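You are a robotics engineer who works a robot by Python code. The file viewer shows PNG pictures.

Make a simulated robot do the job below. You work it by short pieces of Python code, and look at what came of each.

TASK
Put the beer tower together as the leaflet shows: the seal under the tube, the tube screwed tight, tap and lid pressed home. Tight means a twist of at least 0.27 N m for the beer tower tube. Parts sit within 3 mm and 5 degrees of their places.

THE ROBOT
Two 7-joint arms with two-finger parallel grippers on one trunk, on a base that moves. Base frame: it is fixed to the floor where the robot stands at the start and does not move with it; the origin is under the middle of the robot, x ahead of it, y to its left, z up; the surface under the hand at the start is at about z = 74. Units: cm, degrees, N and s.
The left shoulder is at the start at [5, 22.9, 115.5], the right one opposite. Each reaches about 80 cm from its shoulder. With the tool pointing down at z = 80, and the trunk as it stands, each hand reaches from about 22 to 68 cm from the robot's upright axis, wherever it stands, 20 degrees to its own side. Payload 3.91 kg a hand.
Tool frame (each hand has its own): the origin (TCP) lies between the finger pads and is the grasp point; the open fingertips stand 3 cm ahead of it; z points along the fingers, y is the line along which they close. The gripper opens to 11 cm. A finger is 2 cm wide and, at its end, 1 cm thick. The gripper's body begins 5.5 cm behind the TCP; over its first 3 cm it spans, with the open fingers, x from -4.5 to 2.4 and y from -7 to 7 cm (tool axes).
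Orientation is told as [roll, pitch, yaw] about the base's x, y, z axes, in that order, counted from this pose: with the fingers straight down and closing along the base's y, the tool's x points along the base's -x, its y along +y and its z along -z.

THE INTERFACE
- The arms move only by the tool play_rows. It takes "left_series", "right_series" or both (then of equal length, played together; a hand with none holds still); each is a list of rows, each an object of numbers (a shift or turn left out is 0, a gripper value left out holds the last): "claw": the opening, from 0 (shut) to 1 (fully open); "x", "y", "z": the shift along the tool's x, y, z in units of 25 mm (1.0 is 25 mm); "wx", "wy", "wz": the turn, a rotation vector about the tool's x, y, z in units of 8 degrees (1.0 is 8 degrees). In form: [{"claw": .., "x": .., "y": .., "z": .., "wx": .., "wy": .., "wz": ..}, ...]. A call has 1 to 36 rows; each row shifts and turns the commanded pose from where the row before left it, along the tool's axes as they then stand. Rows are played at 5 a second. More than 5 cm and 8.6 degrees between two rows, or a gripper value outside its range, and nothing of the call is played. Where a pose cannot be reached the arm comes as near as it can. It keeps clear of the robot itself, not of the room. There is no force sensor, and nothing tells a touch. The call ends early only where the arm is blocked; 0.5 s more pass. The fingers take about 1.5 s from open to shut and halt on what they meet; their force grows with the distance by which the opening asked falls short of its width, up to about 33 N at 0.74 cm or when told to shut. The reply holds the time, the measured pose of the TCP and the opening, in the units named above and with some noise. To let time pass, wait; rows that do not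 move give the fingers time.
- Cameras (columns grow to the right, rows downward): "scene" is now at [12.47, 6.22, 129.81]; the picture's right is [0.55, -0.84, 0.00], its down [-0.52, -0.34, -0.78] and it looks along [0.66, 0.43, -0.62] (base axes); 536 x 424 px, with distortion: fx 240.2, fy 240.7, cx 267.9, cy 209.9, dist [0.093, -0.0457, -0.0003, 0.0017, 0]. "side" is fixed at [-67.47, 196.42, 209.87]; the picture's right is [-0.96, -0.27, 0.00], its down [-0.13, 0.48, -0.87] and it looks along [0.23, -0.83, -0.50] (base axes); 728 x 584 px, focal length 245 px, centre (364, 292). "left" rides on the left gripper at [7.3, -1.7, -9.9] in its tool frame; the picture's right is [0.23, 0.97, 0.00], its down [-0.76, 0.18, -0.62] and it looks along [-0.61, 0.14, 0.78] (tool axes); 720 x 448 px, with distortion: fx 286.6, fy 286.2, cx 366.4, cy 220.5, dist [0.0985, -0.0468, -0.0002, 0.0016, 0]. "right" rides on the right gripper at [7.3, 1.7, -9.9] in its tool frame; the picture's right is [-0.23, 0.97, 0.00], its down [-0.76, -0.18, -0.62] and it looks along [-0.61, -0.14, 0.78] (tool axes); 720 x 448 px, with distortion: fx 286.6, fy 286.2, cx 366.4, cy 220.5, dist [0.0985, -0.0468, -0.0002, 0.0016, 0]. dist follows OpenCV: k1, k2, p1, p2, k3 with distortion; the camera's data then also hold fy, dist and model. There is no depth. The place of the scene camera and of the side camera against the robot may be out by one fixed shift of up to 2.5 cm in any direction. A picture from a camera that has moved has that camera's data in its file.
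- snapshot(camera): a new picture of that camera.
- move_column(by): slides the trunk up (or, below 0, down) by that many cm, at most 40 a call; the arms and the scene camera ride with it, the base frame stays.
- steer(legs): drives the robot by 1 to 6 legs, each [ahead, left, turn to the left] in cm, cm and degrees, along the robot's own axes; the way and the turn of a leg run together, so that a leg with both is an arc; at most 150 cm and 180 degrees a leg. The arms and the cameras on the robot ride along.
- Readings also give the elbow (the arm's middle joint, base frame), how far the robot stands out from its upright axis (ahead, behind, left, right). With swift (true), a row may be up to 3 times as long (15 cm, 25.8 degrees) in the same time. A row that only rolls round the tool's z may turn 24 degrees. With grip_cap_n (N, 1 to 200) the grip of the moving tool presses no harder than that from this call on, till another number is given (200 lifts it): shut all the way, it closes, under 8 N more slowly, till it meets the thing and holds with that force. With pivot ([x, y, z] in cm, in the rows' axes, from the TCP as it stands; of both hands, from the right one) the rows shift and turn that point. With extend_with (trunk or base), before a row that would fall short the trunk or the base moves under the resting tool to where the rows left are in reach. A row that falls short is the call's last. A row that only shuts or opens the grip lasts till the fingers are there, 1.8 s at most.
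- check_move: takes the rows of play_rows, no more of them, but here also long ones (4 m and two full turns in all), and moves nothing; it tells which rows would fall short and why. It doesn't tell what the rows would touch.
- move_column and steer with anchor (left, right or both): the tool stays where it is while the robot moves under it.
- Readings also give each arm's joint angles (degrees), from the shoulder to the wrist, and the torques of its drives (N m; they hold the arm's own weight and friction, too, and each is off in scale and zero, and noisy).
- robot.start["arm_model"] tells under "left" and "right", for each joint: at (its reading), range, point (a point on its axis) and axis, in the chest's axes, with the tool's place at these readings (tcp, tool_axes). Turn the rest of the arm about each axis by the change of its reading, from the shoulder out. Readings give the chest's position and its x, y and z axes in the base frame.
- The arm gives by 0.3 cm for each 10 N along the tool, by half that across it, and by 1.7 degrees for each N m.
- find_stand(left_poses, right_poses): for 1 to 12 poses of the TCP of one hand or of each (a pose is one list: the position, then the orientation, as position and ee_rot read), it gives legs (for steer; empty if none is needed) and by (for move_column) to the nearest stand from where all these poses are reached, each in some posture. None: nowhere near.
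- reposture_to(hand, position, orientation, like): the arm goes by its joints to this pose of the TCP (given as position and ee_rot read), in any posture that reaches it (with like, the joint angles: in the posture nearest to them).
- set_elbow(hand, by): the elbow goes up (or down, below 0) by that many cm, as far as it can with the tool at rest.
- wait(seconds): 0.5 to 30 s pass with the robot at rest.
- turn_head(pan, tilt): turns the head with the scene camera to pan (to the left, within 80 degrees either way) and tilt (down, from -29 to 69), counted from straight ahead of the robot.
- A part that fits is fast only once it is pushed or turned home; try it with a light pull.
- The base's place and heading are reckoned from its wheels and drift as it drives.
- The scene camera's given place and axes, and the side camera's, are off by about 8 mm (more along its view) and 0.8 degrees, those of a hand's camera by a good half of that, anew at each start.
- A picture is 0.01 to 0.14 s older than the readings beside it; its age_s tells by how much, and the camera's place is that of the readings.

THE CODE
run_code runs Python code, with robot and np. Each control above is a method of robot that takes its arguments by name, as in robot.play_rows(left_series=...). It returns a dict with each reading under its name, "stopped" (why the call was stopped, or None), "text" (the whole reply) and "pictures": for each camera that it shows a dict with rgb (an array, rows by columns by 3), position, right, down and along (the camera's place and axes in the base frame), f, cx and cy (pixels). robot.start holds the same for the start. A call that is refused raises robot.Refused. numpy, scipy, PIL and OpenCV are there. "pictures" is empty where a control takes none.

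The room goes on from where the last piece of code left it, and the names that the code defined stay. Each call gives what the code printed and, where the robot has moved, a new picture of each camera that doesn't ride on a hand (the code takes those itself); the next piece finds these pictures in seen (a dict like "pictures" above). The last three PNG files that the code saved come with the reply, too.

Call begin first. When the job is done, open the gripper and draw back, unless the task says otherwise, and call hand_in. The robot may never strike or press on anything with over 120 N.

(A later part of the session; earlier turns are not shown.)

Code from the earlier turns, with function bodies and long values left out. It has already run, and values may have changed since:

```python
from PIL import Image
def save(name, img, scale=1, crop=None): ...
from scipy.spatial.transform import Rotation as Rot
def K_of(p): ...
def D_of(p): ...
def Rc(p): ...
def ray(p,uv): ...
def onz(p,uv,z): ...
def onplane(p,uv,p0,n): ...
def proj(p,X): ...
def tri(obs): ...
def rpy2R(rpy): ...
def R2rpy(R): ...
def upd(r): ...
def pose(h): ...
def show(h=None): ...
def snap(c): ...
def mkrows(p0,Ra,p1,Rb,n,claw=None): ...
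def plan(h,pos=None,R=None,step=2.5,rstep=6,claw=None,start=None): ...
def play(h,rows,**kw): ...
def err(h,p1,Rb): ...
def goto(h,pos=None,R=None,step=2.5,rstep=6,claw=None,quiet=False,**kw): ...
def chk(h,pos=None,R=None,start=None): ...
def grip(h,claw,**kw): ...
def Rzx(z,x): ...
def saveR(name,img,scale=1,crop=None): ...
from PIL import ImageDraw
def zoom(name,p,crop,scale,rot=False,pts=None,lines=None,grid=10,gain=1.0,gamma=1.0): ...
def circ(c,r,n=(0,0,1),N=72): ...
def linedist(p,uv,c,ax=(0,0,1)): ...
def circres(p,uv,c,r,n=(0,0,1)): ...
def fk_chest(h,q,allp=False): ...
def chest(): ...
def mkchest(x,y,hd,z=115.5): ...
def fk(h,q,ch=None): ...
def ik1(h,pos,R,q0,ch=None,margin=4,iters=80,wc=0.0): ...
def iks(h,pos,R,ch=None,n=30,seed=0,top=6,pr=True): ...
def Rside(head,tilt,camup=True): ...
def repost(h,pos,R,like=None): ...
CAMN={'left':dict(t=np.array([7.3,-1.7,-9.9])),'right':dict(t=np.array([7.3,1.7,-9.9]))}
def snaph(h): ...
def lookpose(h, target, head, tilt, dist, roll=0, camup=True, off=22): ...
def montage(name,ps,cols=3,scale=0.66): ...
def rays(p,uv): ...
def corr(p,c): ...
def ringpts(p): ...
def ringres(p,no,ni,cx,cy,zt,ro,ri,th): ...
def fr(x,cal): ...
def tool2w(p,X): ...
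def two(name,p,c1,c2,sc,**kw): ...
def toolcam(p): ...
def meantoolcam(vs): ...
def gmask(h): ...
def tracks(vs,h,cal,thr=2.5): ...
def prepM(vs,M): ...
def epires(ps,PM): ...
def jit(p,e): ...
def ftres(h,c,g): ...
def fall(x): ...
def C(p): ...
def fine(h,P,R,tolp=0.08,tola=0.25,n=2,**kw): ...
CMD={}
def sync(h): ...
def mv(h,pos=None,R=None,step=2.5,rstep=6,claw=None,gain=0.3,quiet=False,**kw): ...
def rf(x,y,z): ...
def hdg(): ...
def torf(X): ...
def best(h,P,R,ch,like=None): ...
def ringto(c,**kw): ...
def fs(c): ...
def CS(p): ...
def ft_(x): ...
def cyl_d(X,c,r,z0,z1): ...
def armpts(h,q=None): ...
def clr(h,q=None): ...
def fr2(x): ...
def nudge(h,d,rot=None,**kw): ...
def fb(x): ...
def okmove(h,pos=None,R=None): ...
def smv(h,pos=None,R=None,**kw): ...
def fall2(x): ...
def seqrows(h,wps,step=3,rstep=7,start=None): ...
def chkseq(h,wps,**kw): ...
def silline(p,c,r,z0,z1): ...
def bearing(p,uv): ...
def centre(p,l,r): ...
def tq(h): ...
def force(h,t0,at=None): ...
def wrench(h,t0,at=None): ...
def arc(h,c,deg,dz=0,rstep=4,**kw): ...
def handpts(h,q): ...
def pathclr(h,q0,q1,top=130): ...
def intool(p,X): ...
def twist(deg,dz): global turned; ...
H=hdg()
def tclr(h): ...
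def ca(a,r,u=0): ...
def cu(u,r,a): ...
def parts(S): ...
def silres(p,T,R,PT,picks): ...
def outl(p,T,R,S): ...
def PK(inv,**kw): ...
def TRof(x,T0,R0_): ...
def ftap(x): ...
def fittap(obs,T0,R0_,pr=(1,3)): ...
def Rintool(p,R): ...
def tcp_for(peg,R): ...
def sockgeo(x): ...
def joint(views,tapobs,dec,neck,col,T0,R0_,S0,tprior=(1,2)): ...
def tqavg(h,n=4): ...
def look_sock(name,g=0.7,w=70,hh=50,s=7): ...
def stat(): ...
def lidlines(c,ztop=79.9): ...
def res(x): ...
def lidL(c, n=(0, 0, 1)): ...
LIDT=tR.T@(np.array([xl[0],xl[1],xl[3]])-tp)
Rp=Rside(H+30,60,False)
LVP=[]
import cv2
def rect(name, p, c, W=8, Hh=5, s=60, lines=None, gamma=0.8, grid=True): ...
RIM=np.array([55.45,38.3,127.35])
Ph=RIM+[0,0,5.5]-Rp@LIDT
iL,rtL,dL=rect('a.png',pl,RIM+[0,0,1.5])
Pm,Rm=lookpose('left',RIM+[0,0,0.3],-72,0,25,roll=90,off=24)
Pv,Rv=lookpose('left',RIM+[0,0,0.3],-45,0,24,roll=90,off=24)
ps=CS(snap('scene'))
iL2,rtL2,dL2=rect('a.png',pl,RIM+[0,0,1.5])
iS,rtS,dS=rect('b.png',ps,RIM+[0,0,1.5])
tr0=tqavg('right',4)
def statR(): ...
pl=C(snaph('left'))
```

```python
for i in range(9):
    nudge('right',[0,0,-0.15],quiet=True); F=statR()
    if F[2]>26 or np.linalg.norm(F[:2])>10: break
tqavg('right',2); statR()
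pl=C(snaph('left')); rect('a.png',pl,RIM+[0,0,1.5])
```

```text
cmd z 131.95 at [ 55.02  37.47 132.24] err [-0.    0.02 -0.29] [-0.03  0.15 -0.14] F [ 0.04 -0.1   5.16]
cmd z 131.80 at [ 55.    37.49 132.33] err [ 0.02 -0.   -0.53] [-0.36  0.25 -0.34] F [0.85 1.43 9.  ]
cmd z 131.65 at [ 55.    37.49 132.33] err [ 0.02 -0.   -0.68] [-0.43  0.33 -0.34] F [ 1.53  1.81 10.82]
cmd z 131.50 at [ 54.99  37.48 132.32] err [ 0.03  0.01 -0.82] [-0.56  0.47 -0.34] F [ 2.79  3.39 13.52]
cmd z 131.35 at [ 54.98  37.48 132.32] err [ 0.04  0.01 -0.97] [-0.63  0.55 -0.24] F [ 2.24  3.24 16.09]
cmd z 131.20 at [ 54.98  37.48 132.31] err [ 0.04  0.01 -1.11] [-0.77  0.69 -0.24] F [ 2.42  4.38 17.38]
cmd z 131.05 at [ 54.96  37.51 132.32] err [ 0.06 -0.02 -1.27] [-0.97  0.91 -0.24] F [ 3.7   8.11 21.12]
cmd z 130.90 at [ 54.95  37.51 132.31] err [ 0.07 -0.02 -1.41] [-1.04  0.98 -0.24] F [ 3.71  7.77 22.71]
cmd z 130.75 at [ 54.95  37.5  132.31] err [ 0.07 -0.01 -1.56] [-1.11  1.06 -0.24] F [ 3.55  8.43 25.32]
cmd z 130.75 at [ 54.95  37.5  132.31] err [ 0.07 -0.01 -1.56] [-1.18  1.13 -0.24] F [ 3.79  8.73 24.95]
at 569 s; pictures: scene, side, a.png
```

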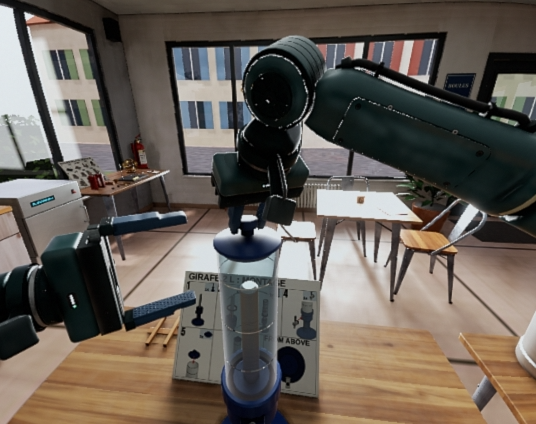

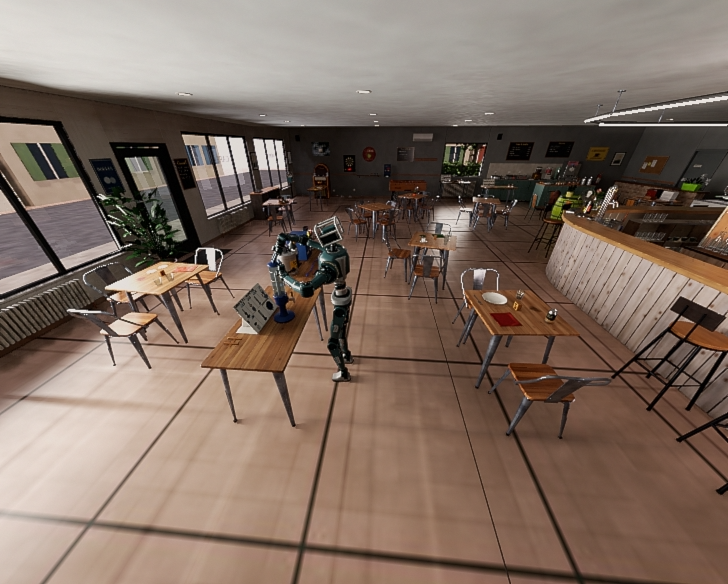

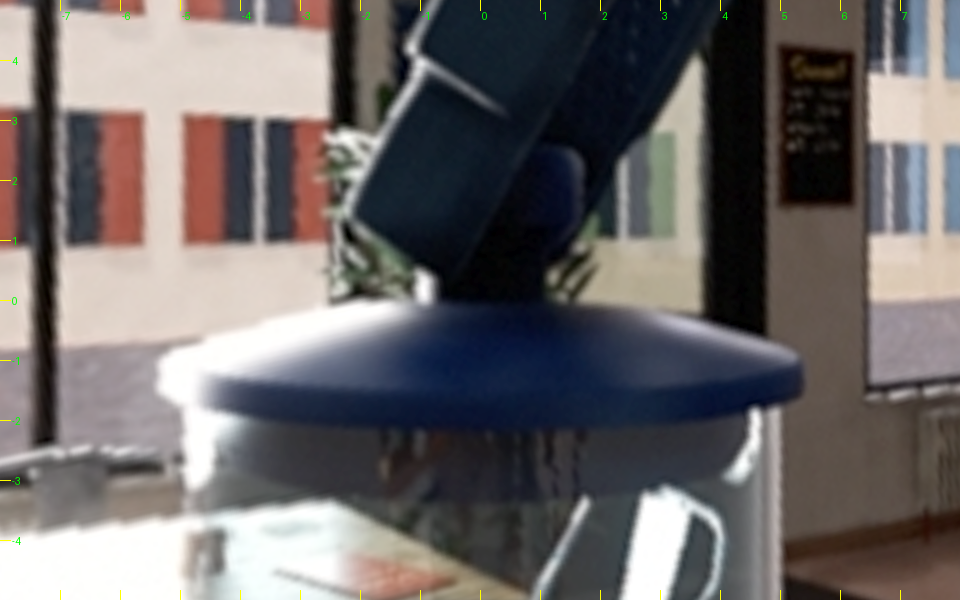

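```python
for i in range(5):
    nudge('right',[0,0,0.28],quiet=True); F=statR()
print('pull')
for i in range(5):
    nudge('right',[0,0,0.1],quiet=True); F=statR()
    if F[2]<-5: break
tqavg('right',2); statR()
pl=C(snaph('left')); rect('a.png',pl,RIM+[0,0,1.5])
```

```text
cmd z 131.03 at [ 54.95  37.5  132.31] err [ 0.07 -0.01 -1.28] [-1.11  1.06 -0.24] F [ 3.8   8.63 20.3 ]
cmd z 131.31 at [ 54.96  37.52 132.32] err [ 0.06 -0.03 -1.01] [-1.04  0.85 -0.29] F [ 2.34  4.11 15.48]
cmd z 131.59 at [ 54.98  37.52 132.32] err [ 0.04 -0.03 -0.73] [-0.7   0.62 -0.24] F [ 1.41  4.22 10.32]
cmd z 131.87 at [ 54.99  37.54 132.33] err [ 0.03 -0.05 -0.46] [-0.43  0.33 -0.24] F [0.1  2.01 5.31]
cmd z 132.15 at [ 54.71  37.46 132.19] err [ 0.31  0.03 -0.04] [-0.02  0.02 -0.19] F [-1.44 -1.24 -0.57]
pull
cmd z 132.25 at [ 54.72  37.46 132.19] err [0.3  0.03 0.06] [ 0.05 -0.18 -0.14] F [-1.58 -0.92 -2.9 ]
cmd z 132.35 at [ 54.72  37.47 132.2 ] err [0.3  0.02 0.15] [ 0.12 -0.26 -0.14] F [-2.02 -1.77 -4.81]
cmd z 132.45 at [ 54.74  37.48 132.2 ] err [0.28 0.01 0.25] [ 0.12 -0.26 -0.24] F [-2.46 -2.36 -6.12]
cmd z 132.45 at [ 54.75  37.49 132.2 ] err [ 0.27 -0.    0.25] [ 0.19 -0.33 -0.24] F [-3.37 -3.23 -5.13]
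at 574 s; pictures: scene, side, a.png
```

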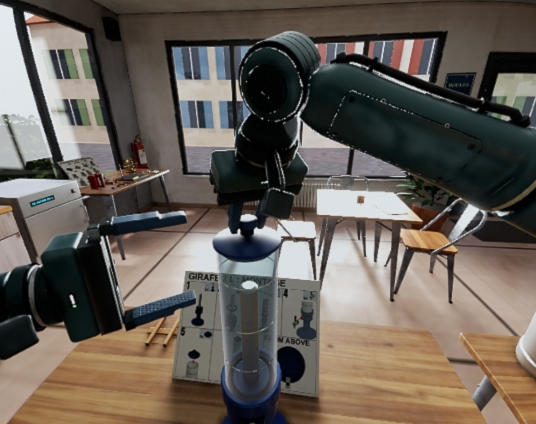

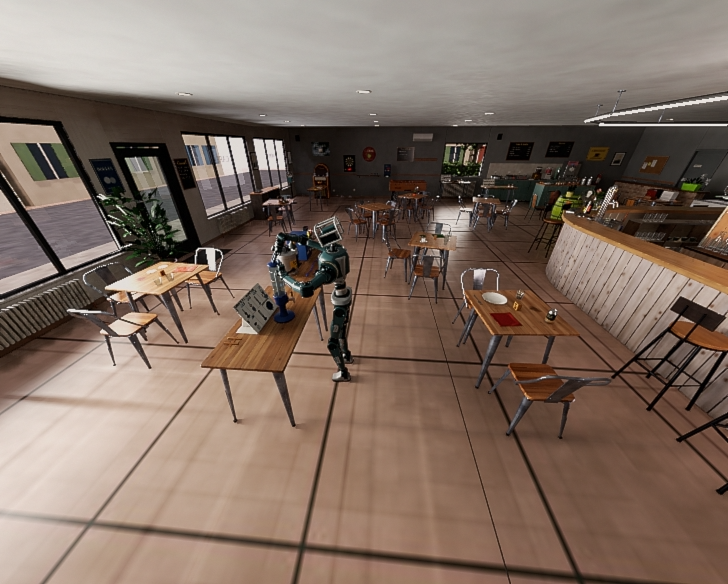

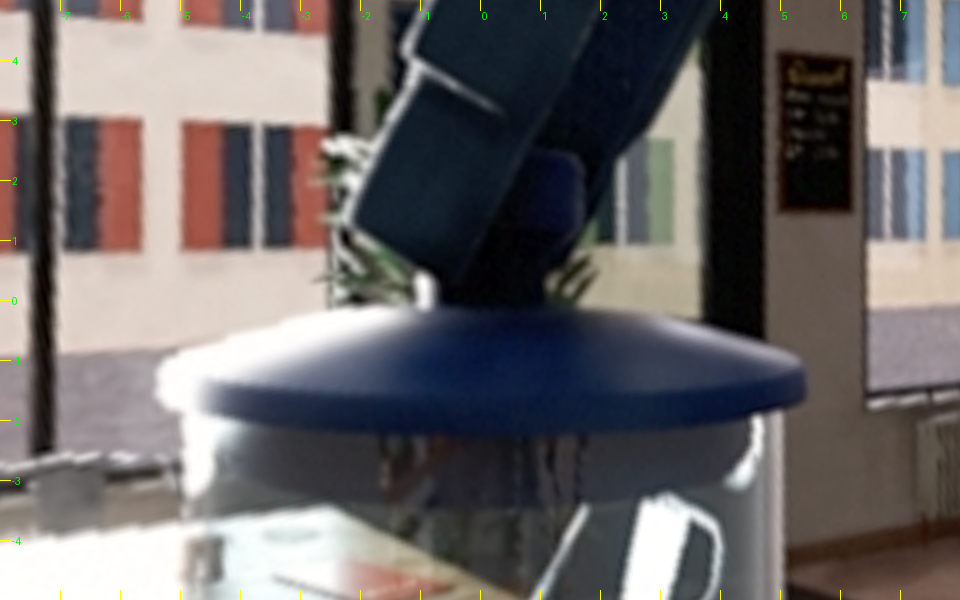

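```python
nudge('right',[0,0,-0.33],quiet=True); statR()
grip('right',0.5)
P,R=CMD['right']
smv('right',P-3*R[:,2]+[0,0,1],R,step=0.6)
smv('right',P-7*R[:,2]+[0,0,1],R,step=1.5)
smv('right',rf(44,-22,138),Rside(H+15,60,False),step=2)
# left camera at exactly the rim's height
Pv,Rv=CMD['left']; cam=Pv+Rv@CAMN['left']['t']
smv('left',Pv+[0,0,127.45-cam[2]],Rv,step=1); upd(robot.wait(seconds=0.5))
pl=C(snaph('left')); rect('a.png',pl,RIM+[0,0,1.0])
Pm,Rm=lookpose('left',RIM+[0,0,-2.1],-70,0,25,roll=90,off=24); smv('left',Pm,Rm,step=1.5)
Pm,Rm=lookpose('left',RIM+[0,0,-2.1],-95,0,25,roll=90,off=24); smv('left',Pm,Rm,step=1.5); upd(robot.wait(seconds=0.5))
pl=C(snaph('left')); rect('b.png',pl,RIM+[0,0,1.0])
```

```text
cmd z 132.12 at [ 54.72  37.47 132.19] err [ 0.3   0.02 -0.07] [ 0.12 -0.26 -0.24] F [-2.49 -2.43 -1.26]
right grip 5.54
right at [53.73, 36.42, 135.94] err [ 0.2   0.04 -0.22] [-0.02  0.02 -0.09] w 5.54 q [110.8, 6.8, -70.5, 78.3, 85.5, -93.5, 43.3]
right at [52.45, 35.09, 139.25] err [ 0.02  0.01 -0.06] [ 0.05 -0.05  0.11] w 5.54 q [114.0, 7.4, -67.8, 77.9, 88.0, -97.2, 43.3]
right at [55.33, 8.02, 137.98] err [ 0.02 -0.05  0.02] [-0.2   0.01  0.03] w 5.54 q [113.0, 51.2, -65.7, 105.5, 96.2, -103.6, 42.1]
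left at [45.27, 45.08, 125.81] err [ 0.04 -0.04 -0.07] [-0.08  0.02 -0.04] w 10.97 q [119.3, 81.3, -125.2, 130.3, -145.3, -12.6, -36.2]
left at [48.4, 49.54, 125.88] err [-0.   -0.14 -0.09] [0.09 0.03 0.2 ] w 10.97 q [122.3, 65.1, -135.0, 99.2, -158.0, -57.6, -19.9]
left at [53.68, 51.36, 125.8] err [ 0.07 -0.02 -0.01] [-0.11 -0.09  0.  ] w 10.97 q [105.8, 40.0, -128.5, 57.0, -156.2, -98.6, -15.9]
at 586 s; pictures: scene, side, a.png, b.png
```

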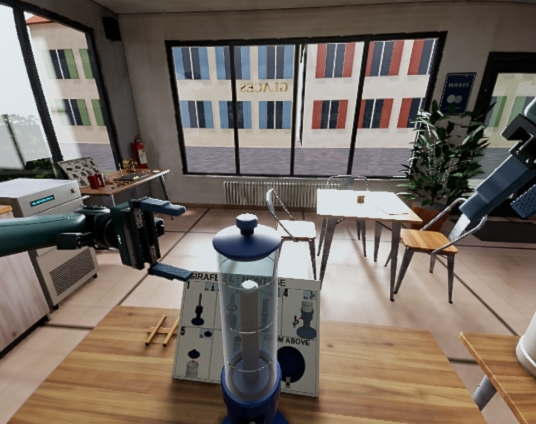

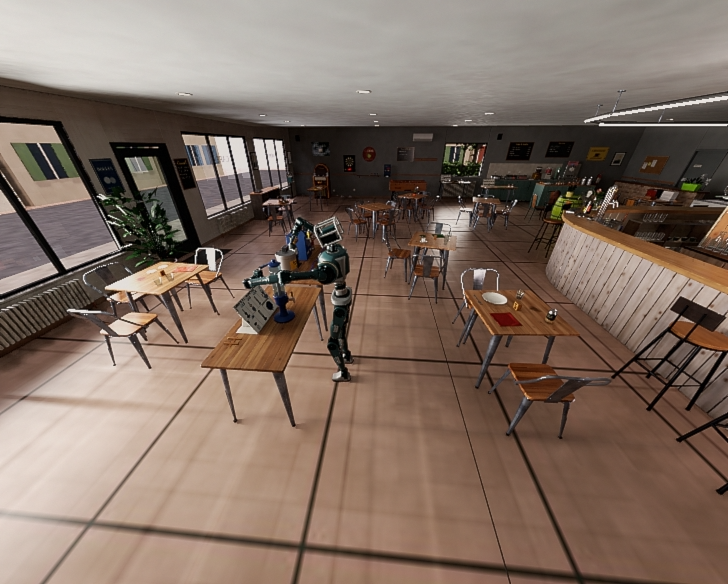

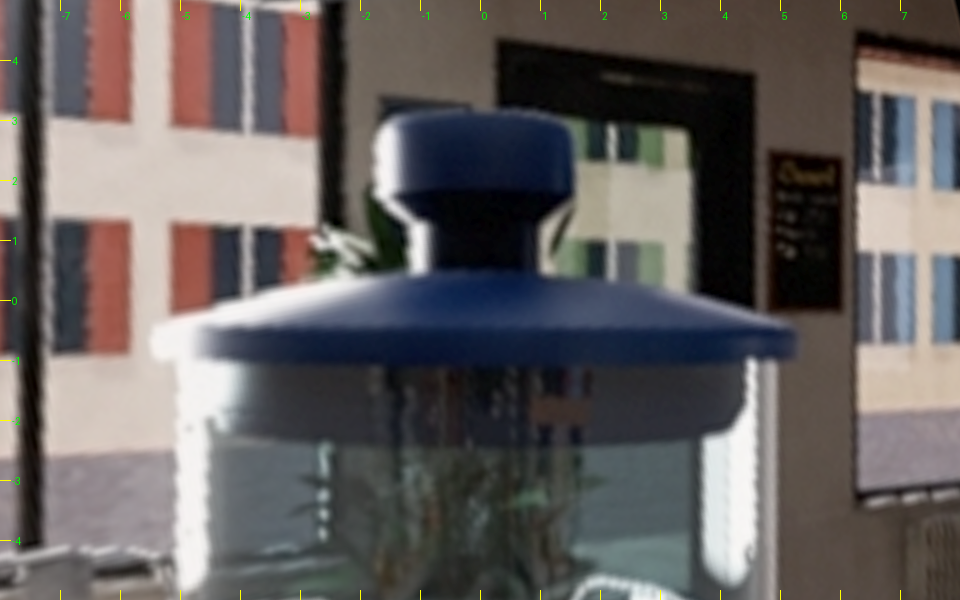

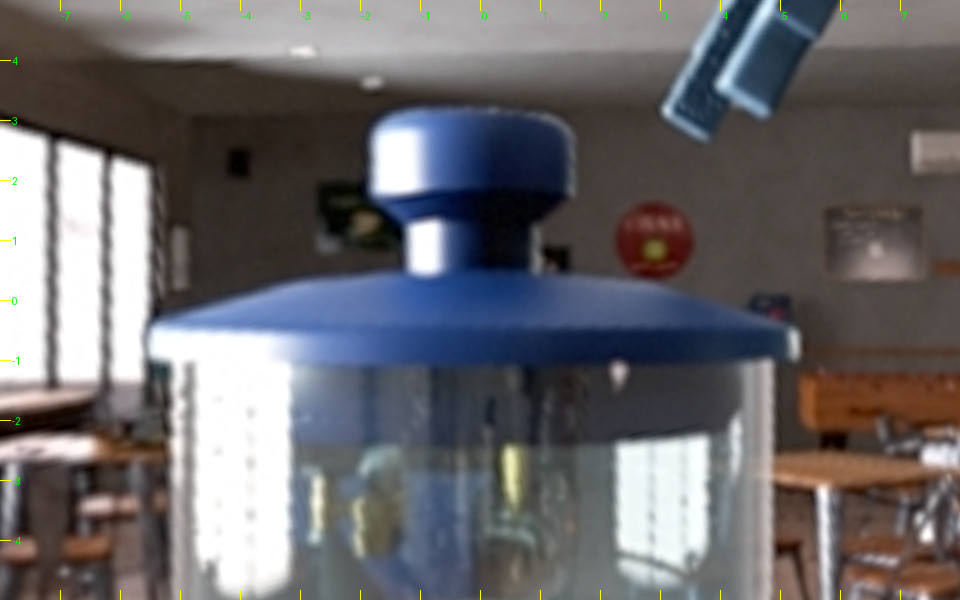

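```python
P,R=CMD['left']
smv('left',P-8*R[:,2],R,step=2)
smv('left',rf(40,42,115),Rside(H-55,10)@Rot.from_euler('z',90,degrees=True).as_matrix(),step=2)
grip('right',1.0)
smv('right',rf(42,-30,122),Rside(H+5,60,False),step=2)
upd(robot.turn_head(pan=5,tilt=38)); upd(robot.wait(seconds=2))
ps=CS(snap('scene')); pl=C(snaph('left'))
save('a.png',ps['rgb'],4,crop=(150,110,350,390))
im=Image.fromarray(pl['rgb']).rotate(-100,expand=True,resample=Image.BICUBIC); im=im.resize((int(im.width*1.4),int(im.height*1.4))); im.save('b.png')
print(tclr('left'),tclr('right')); show('left'); show('right')
```

```text
CHECK: left hand would fall short: row 4 (row 4: joint 5, 6 at its end (1 is at the shoulder); short by 0.9 cm and 0.0 degrees; no clear posture reaches the last pose from here; it does with the base 10.0 cm ahead and 0.0 to the left; it does with the tool turned by [0.0, 0.0, 15.0] degrees about the base axes; with extend_with the robot looks for a place from which the rows are in reach)
CHECK: left hand would fall short: row 6, 7, 8, 9, 10, 11 (row 6: joint 3, 5 at its end (1 is at the shoulder); short by 1.3 cm and 3.0 degrees; another posture of the arm reaches the last pose; with extend_with the robot looks for a place from which the rows are in reach)
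right grip 11.01
right at [54.98, -0.29, 122.0] err [0.08 0.01 0.  ] [-0.08 -0.03  0.08] w 11.01 q [94.5, 76.6, -71.6, 128.0, 83.2, -86.5, 46.2]
3.7 25.2
left [53.67, 51.39, 125.8] [-89.9, 0.0, -4.8] w 10.97 q [105.7, 40.1, -128.6, 57.1, -156.2, -98.4, -16.2] el [26.53, 66.37, 133.5]
t 592.8 base [7.47, 19.32, 12.7] chest [7.52, 19.33, 127.89] stopped None
right [54.98, -0.29, 122.04] [0.1, -30.0, 17.9] w 11.01 q [94.6, 76.6, -71.6, 127.9, 83.3, -86.6, 46.3] el [33.12, -28.59, 128.76]
t 592.8 base [7.47, 19.32, 12.7] chest [7.52, 19.33, 127.89] stopped None
at 593 s; pictures: scene, side, a.png, b.png
```

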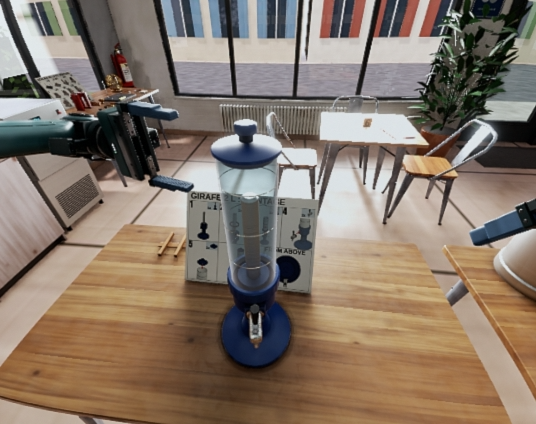

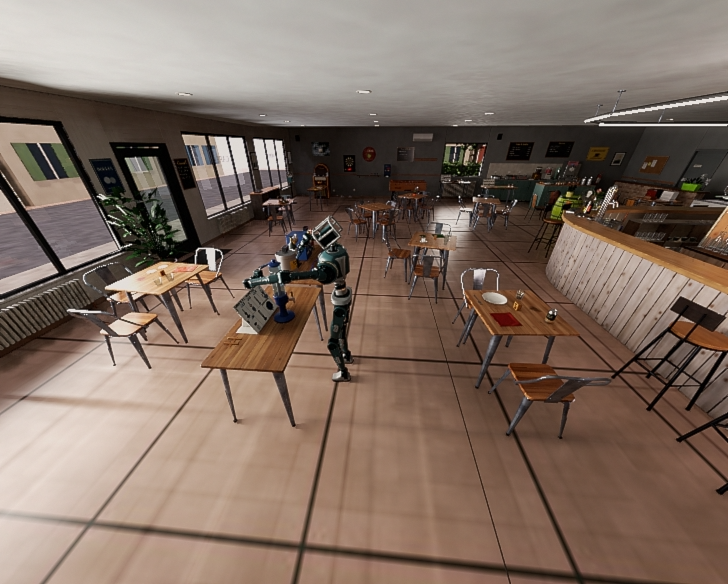

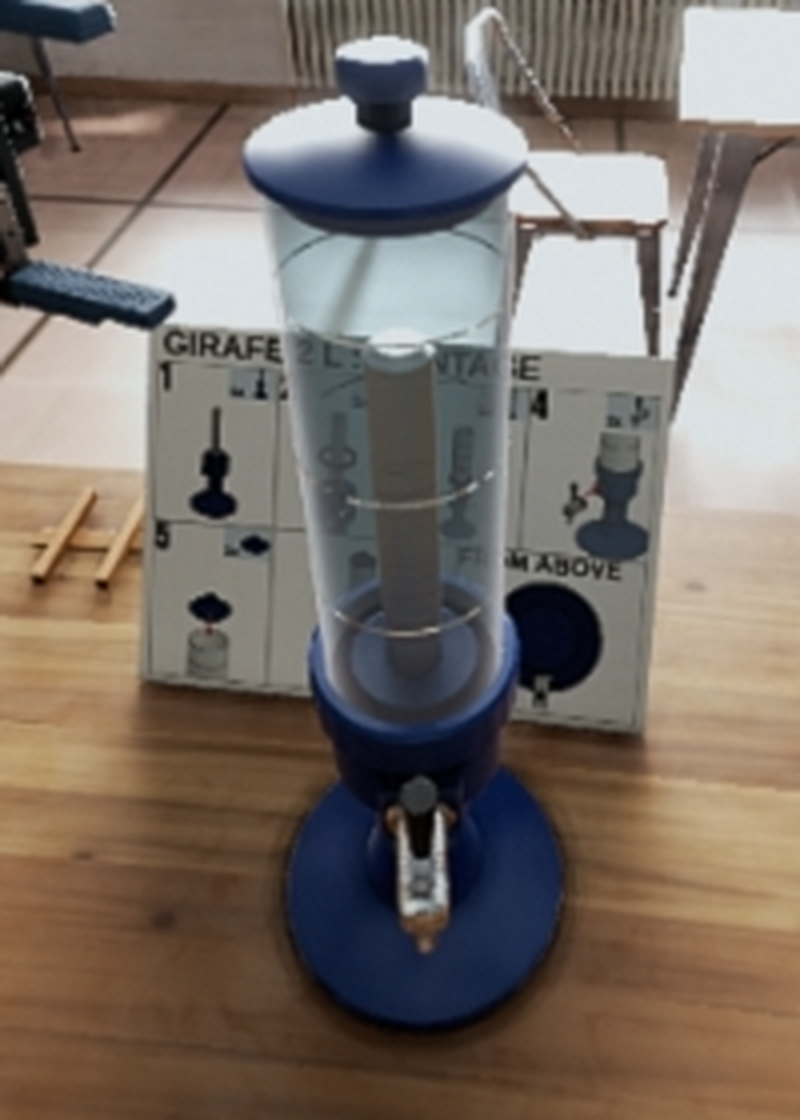

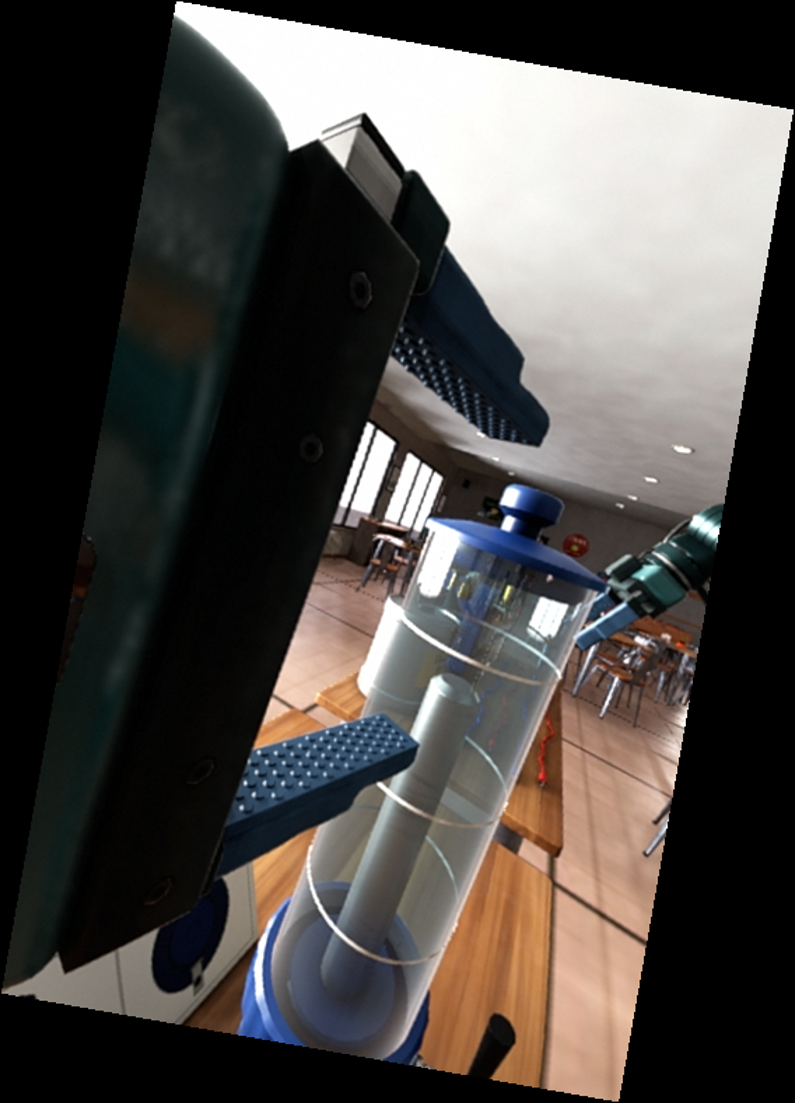

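```python
Rz90=Rot.from_euler('z',90,degrees=True).as_matrix()
w1=(np.array([52.0,58.0,125.5]),Rside(-68,0)@Rz90); w2=(np.array([50.0,70.0,120.0]),Rside(-35,10)@Rz90)
if chkseq('left',[w1,w2]):
    smv('left',*w1,step=1.5); smv('left',*w2,step=2)
upd(robot.wait(seconds=2))
print(tclr('left'),tclr('right'))
ps=CS(snap('scene')); save('a.png',ps['rgb'],2)
```

```text
9 left hand would fall short: row 9 (row 9: joint 3, 5 at its end (1 is at the shoulder); short by 2.6 cm and 7.0 degrees; another posture of the arm reaches the last pose; with extend_with the robot looks for a place from which the rows are in reach)
3.7 25.2
at 595 s; pictures: scene, side, a.png
```

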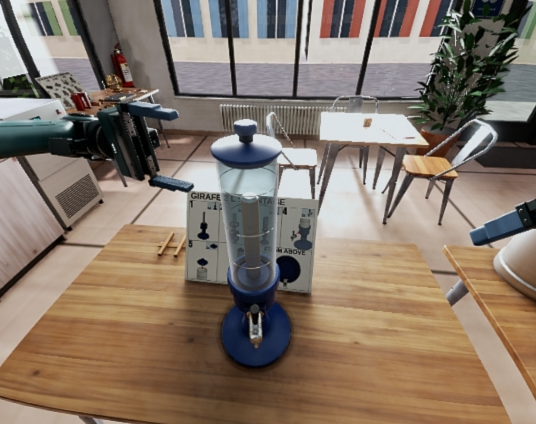

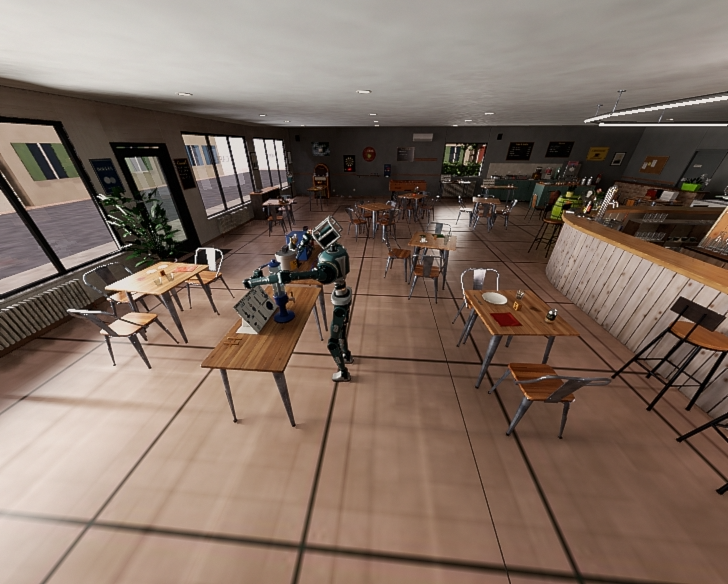

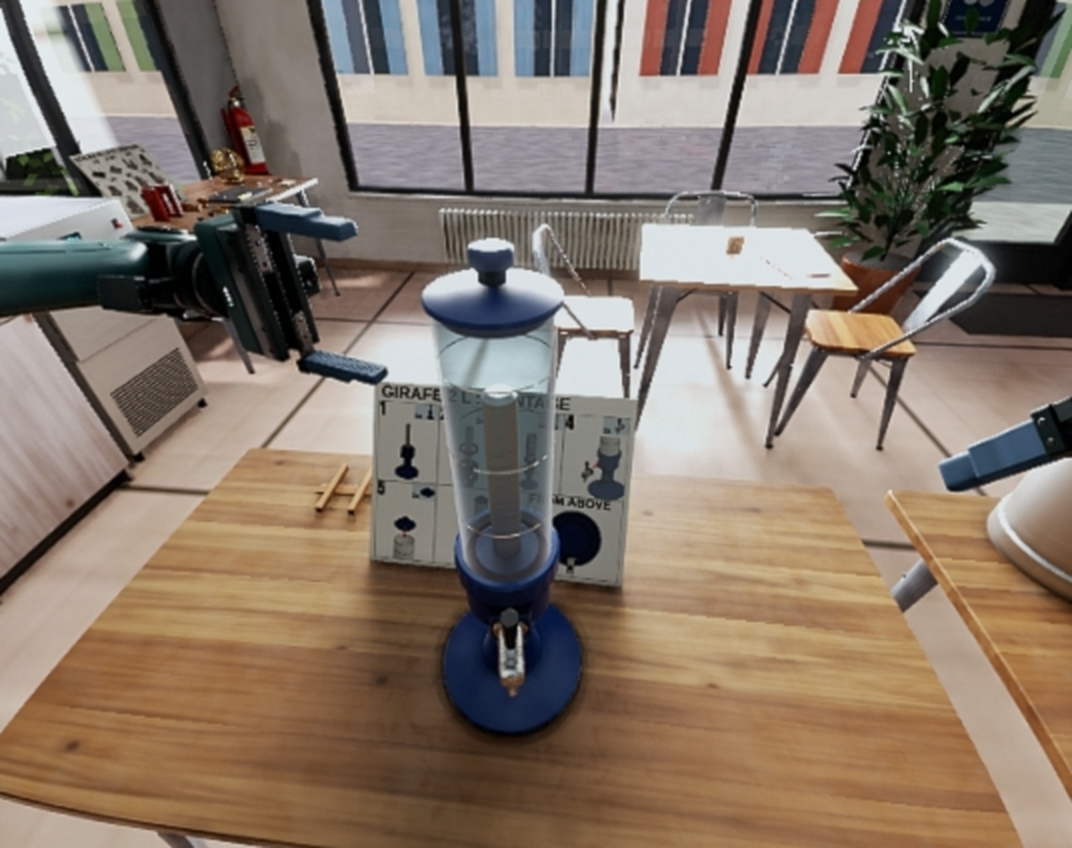

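```python
smv('left',*w1,step=1.5)
for w in [(np.array([50.0,68.0,121.0]),Rside(-48,5)@Rz90),(np.array([50.5,66.0,122.0]),Rside(-48,3)@Rz90),(np.array([51,64.0,123.0]),Rside(-52,3)@Rz90)]:
    if smv('left',*w,step=2): break
upd(robot.wait(seconds=2))
print(tclr('left'),tclr('right'))
```

```text
left at [52.07, 58.15, 125.37] err [-0.07 -0.15  0.13] [ 0.28  0.11 -0.  ] w 10.97 q [115.0, 61.1, -132.5, 77.6, -157.7, -72.3, -17.6]
left at [49.94, 67.93, 120.93] err [0.06 0.07 0.07] [-0.01 -0.14  0.1 ] w 10.97 q [119.8, 73.3, -139.1, 78.6, -163.2, -61.3, -17.7]
20.6 25.1
at 600 s; pictures: scene, side
```

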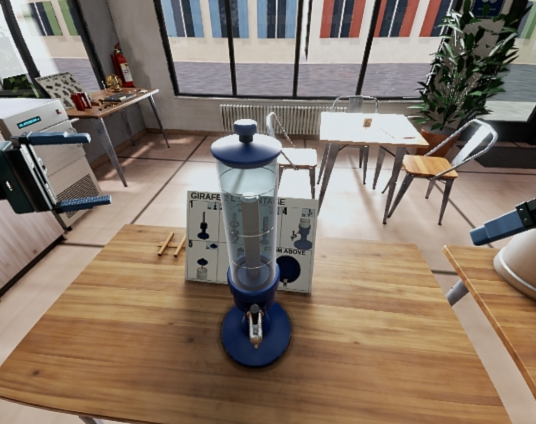

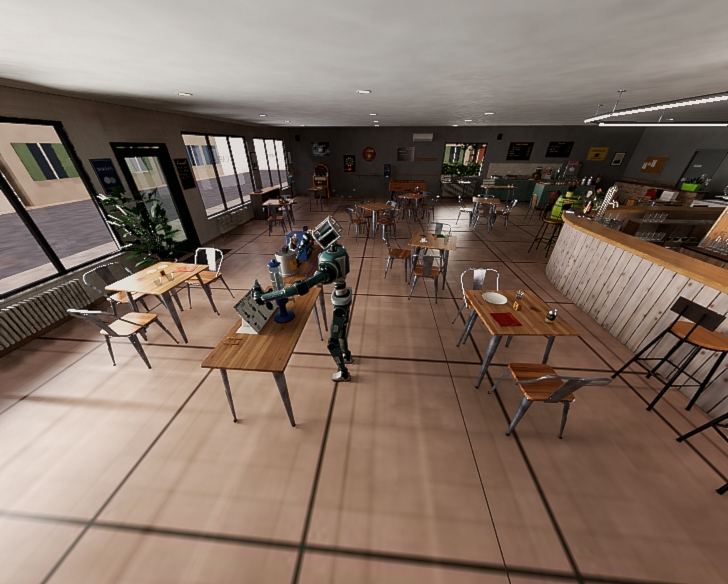

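Request:
hand_in()

```text
Handed in.
```

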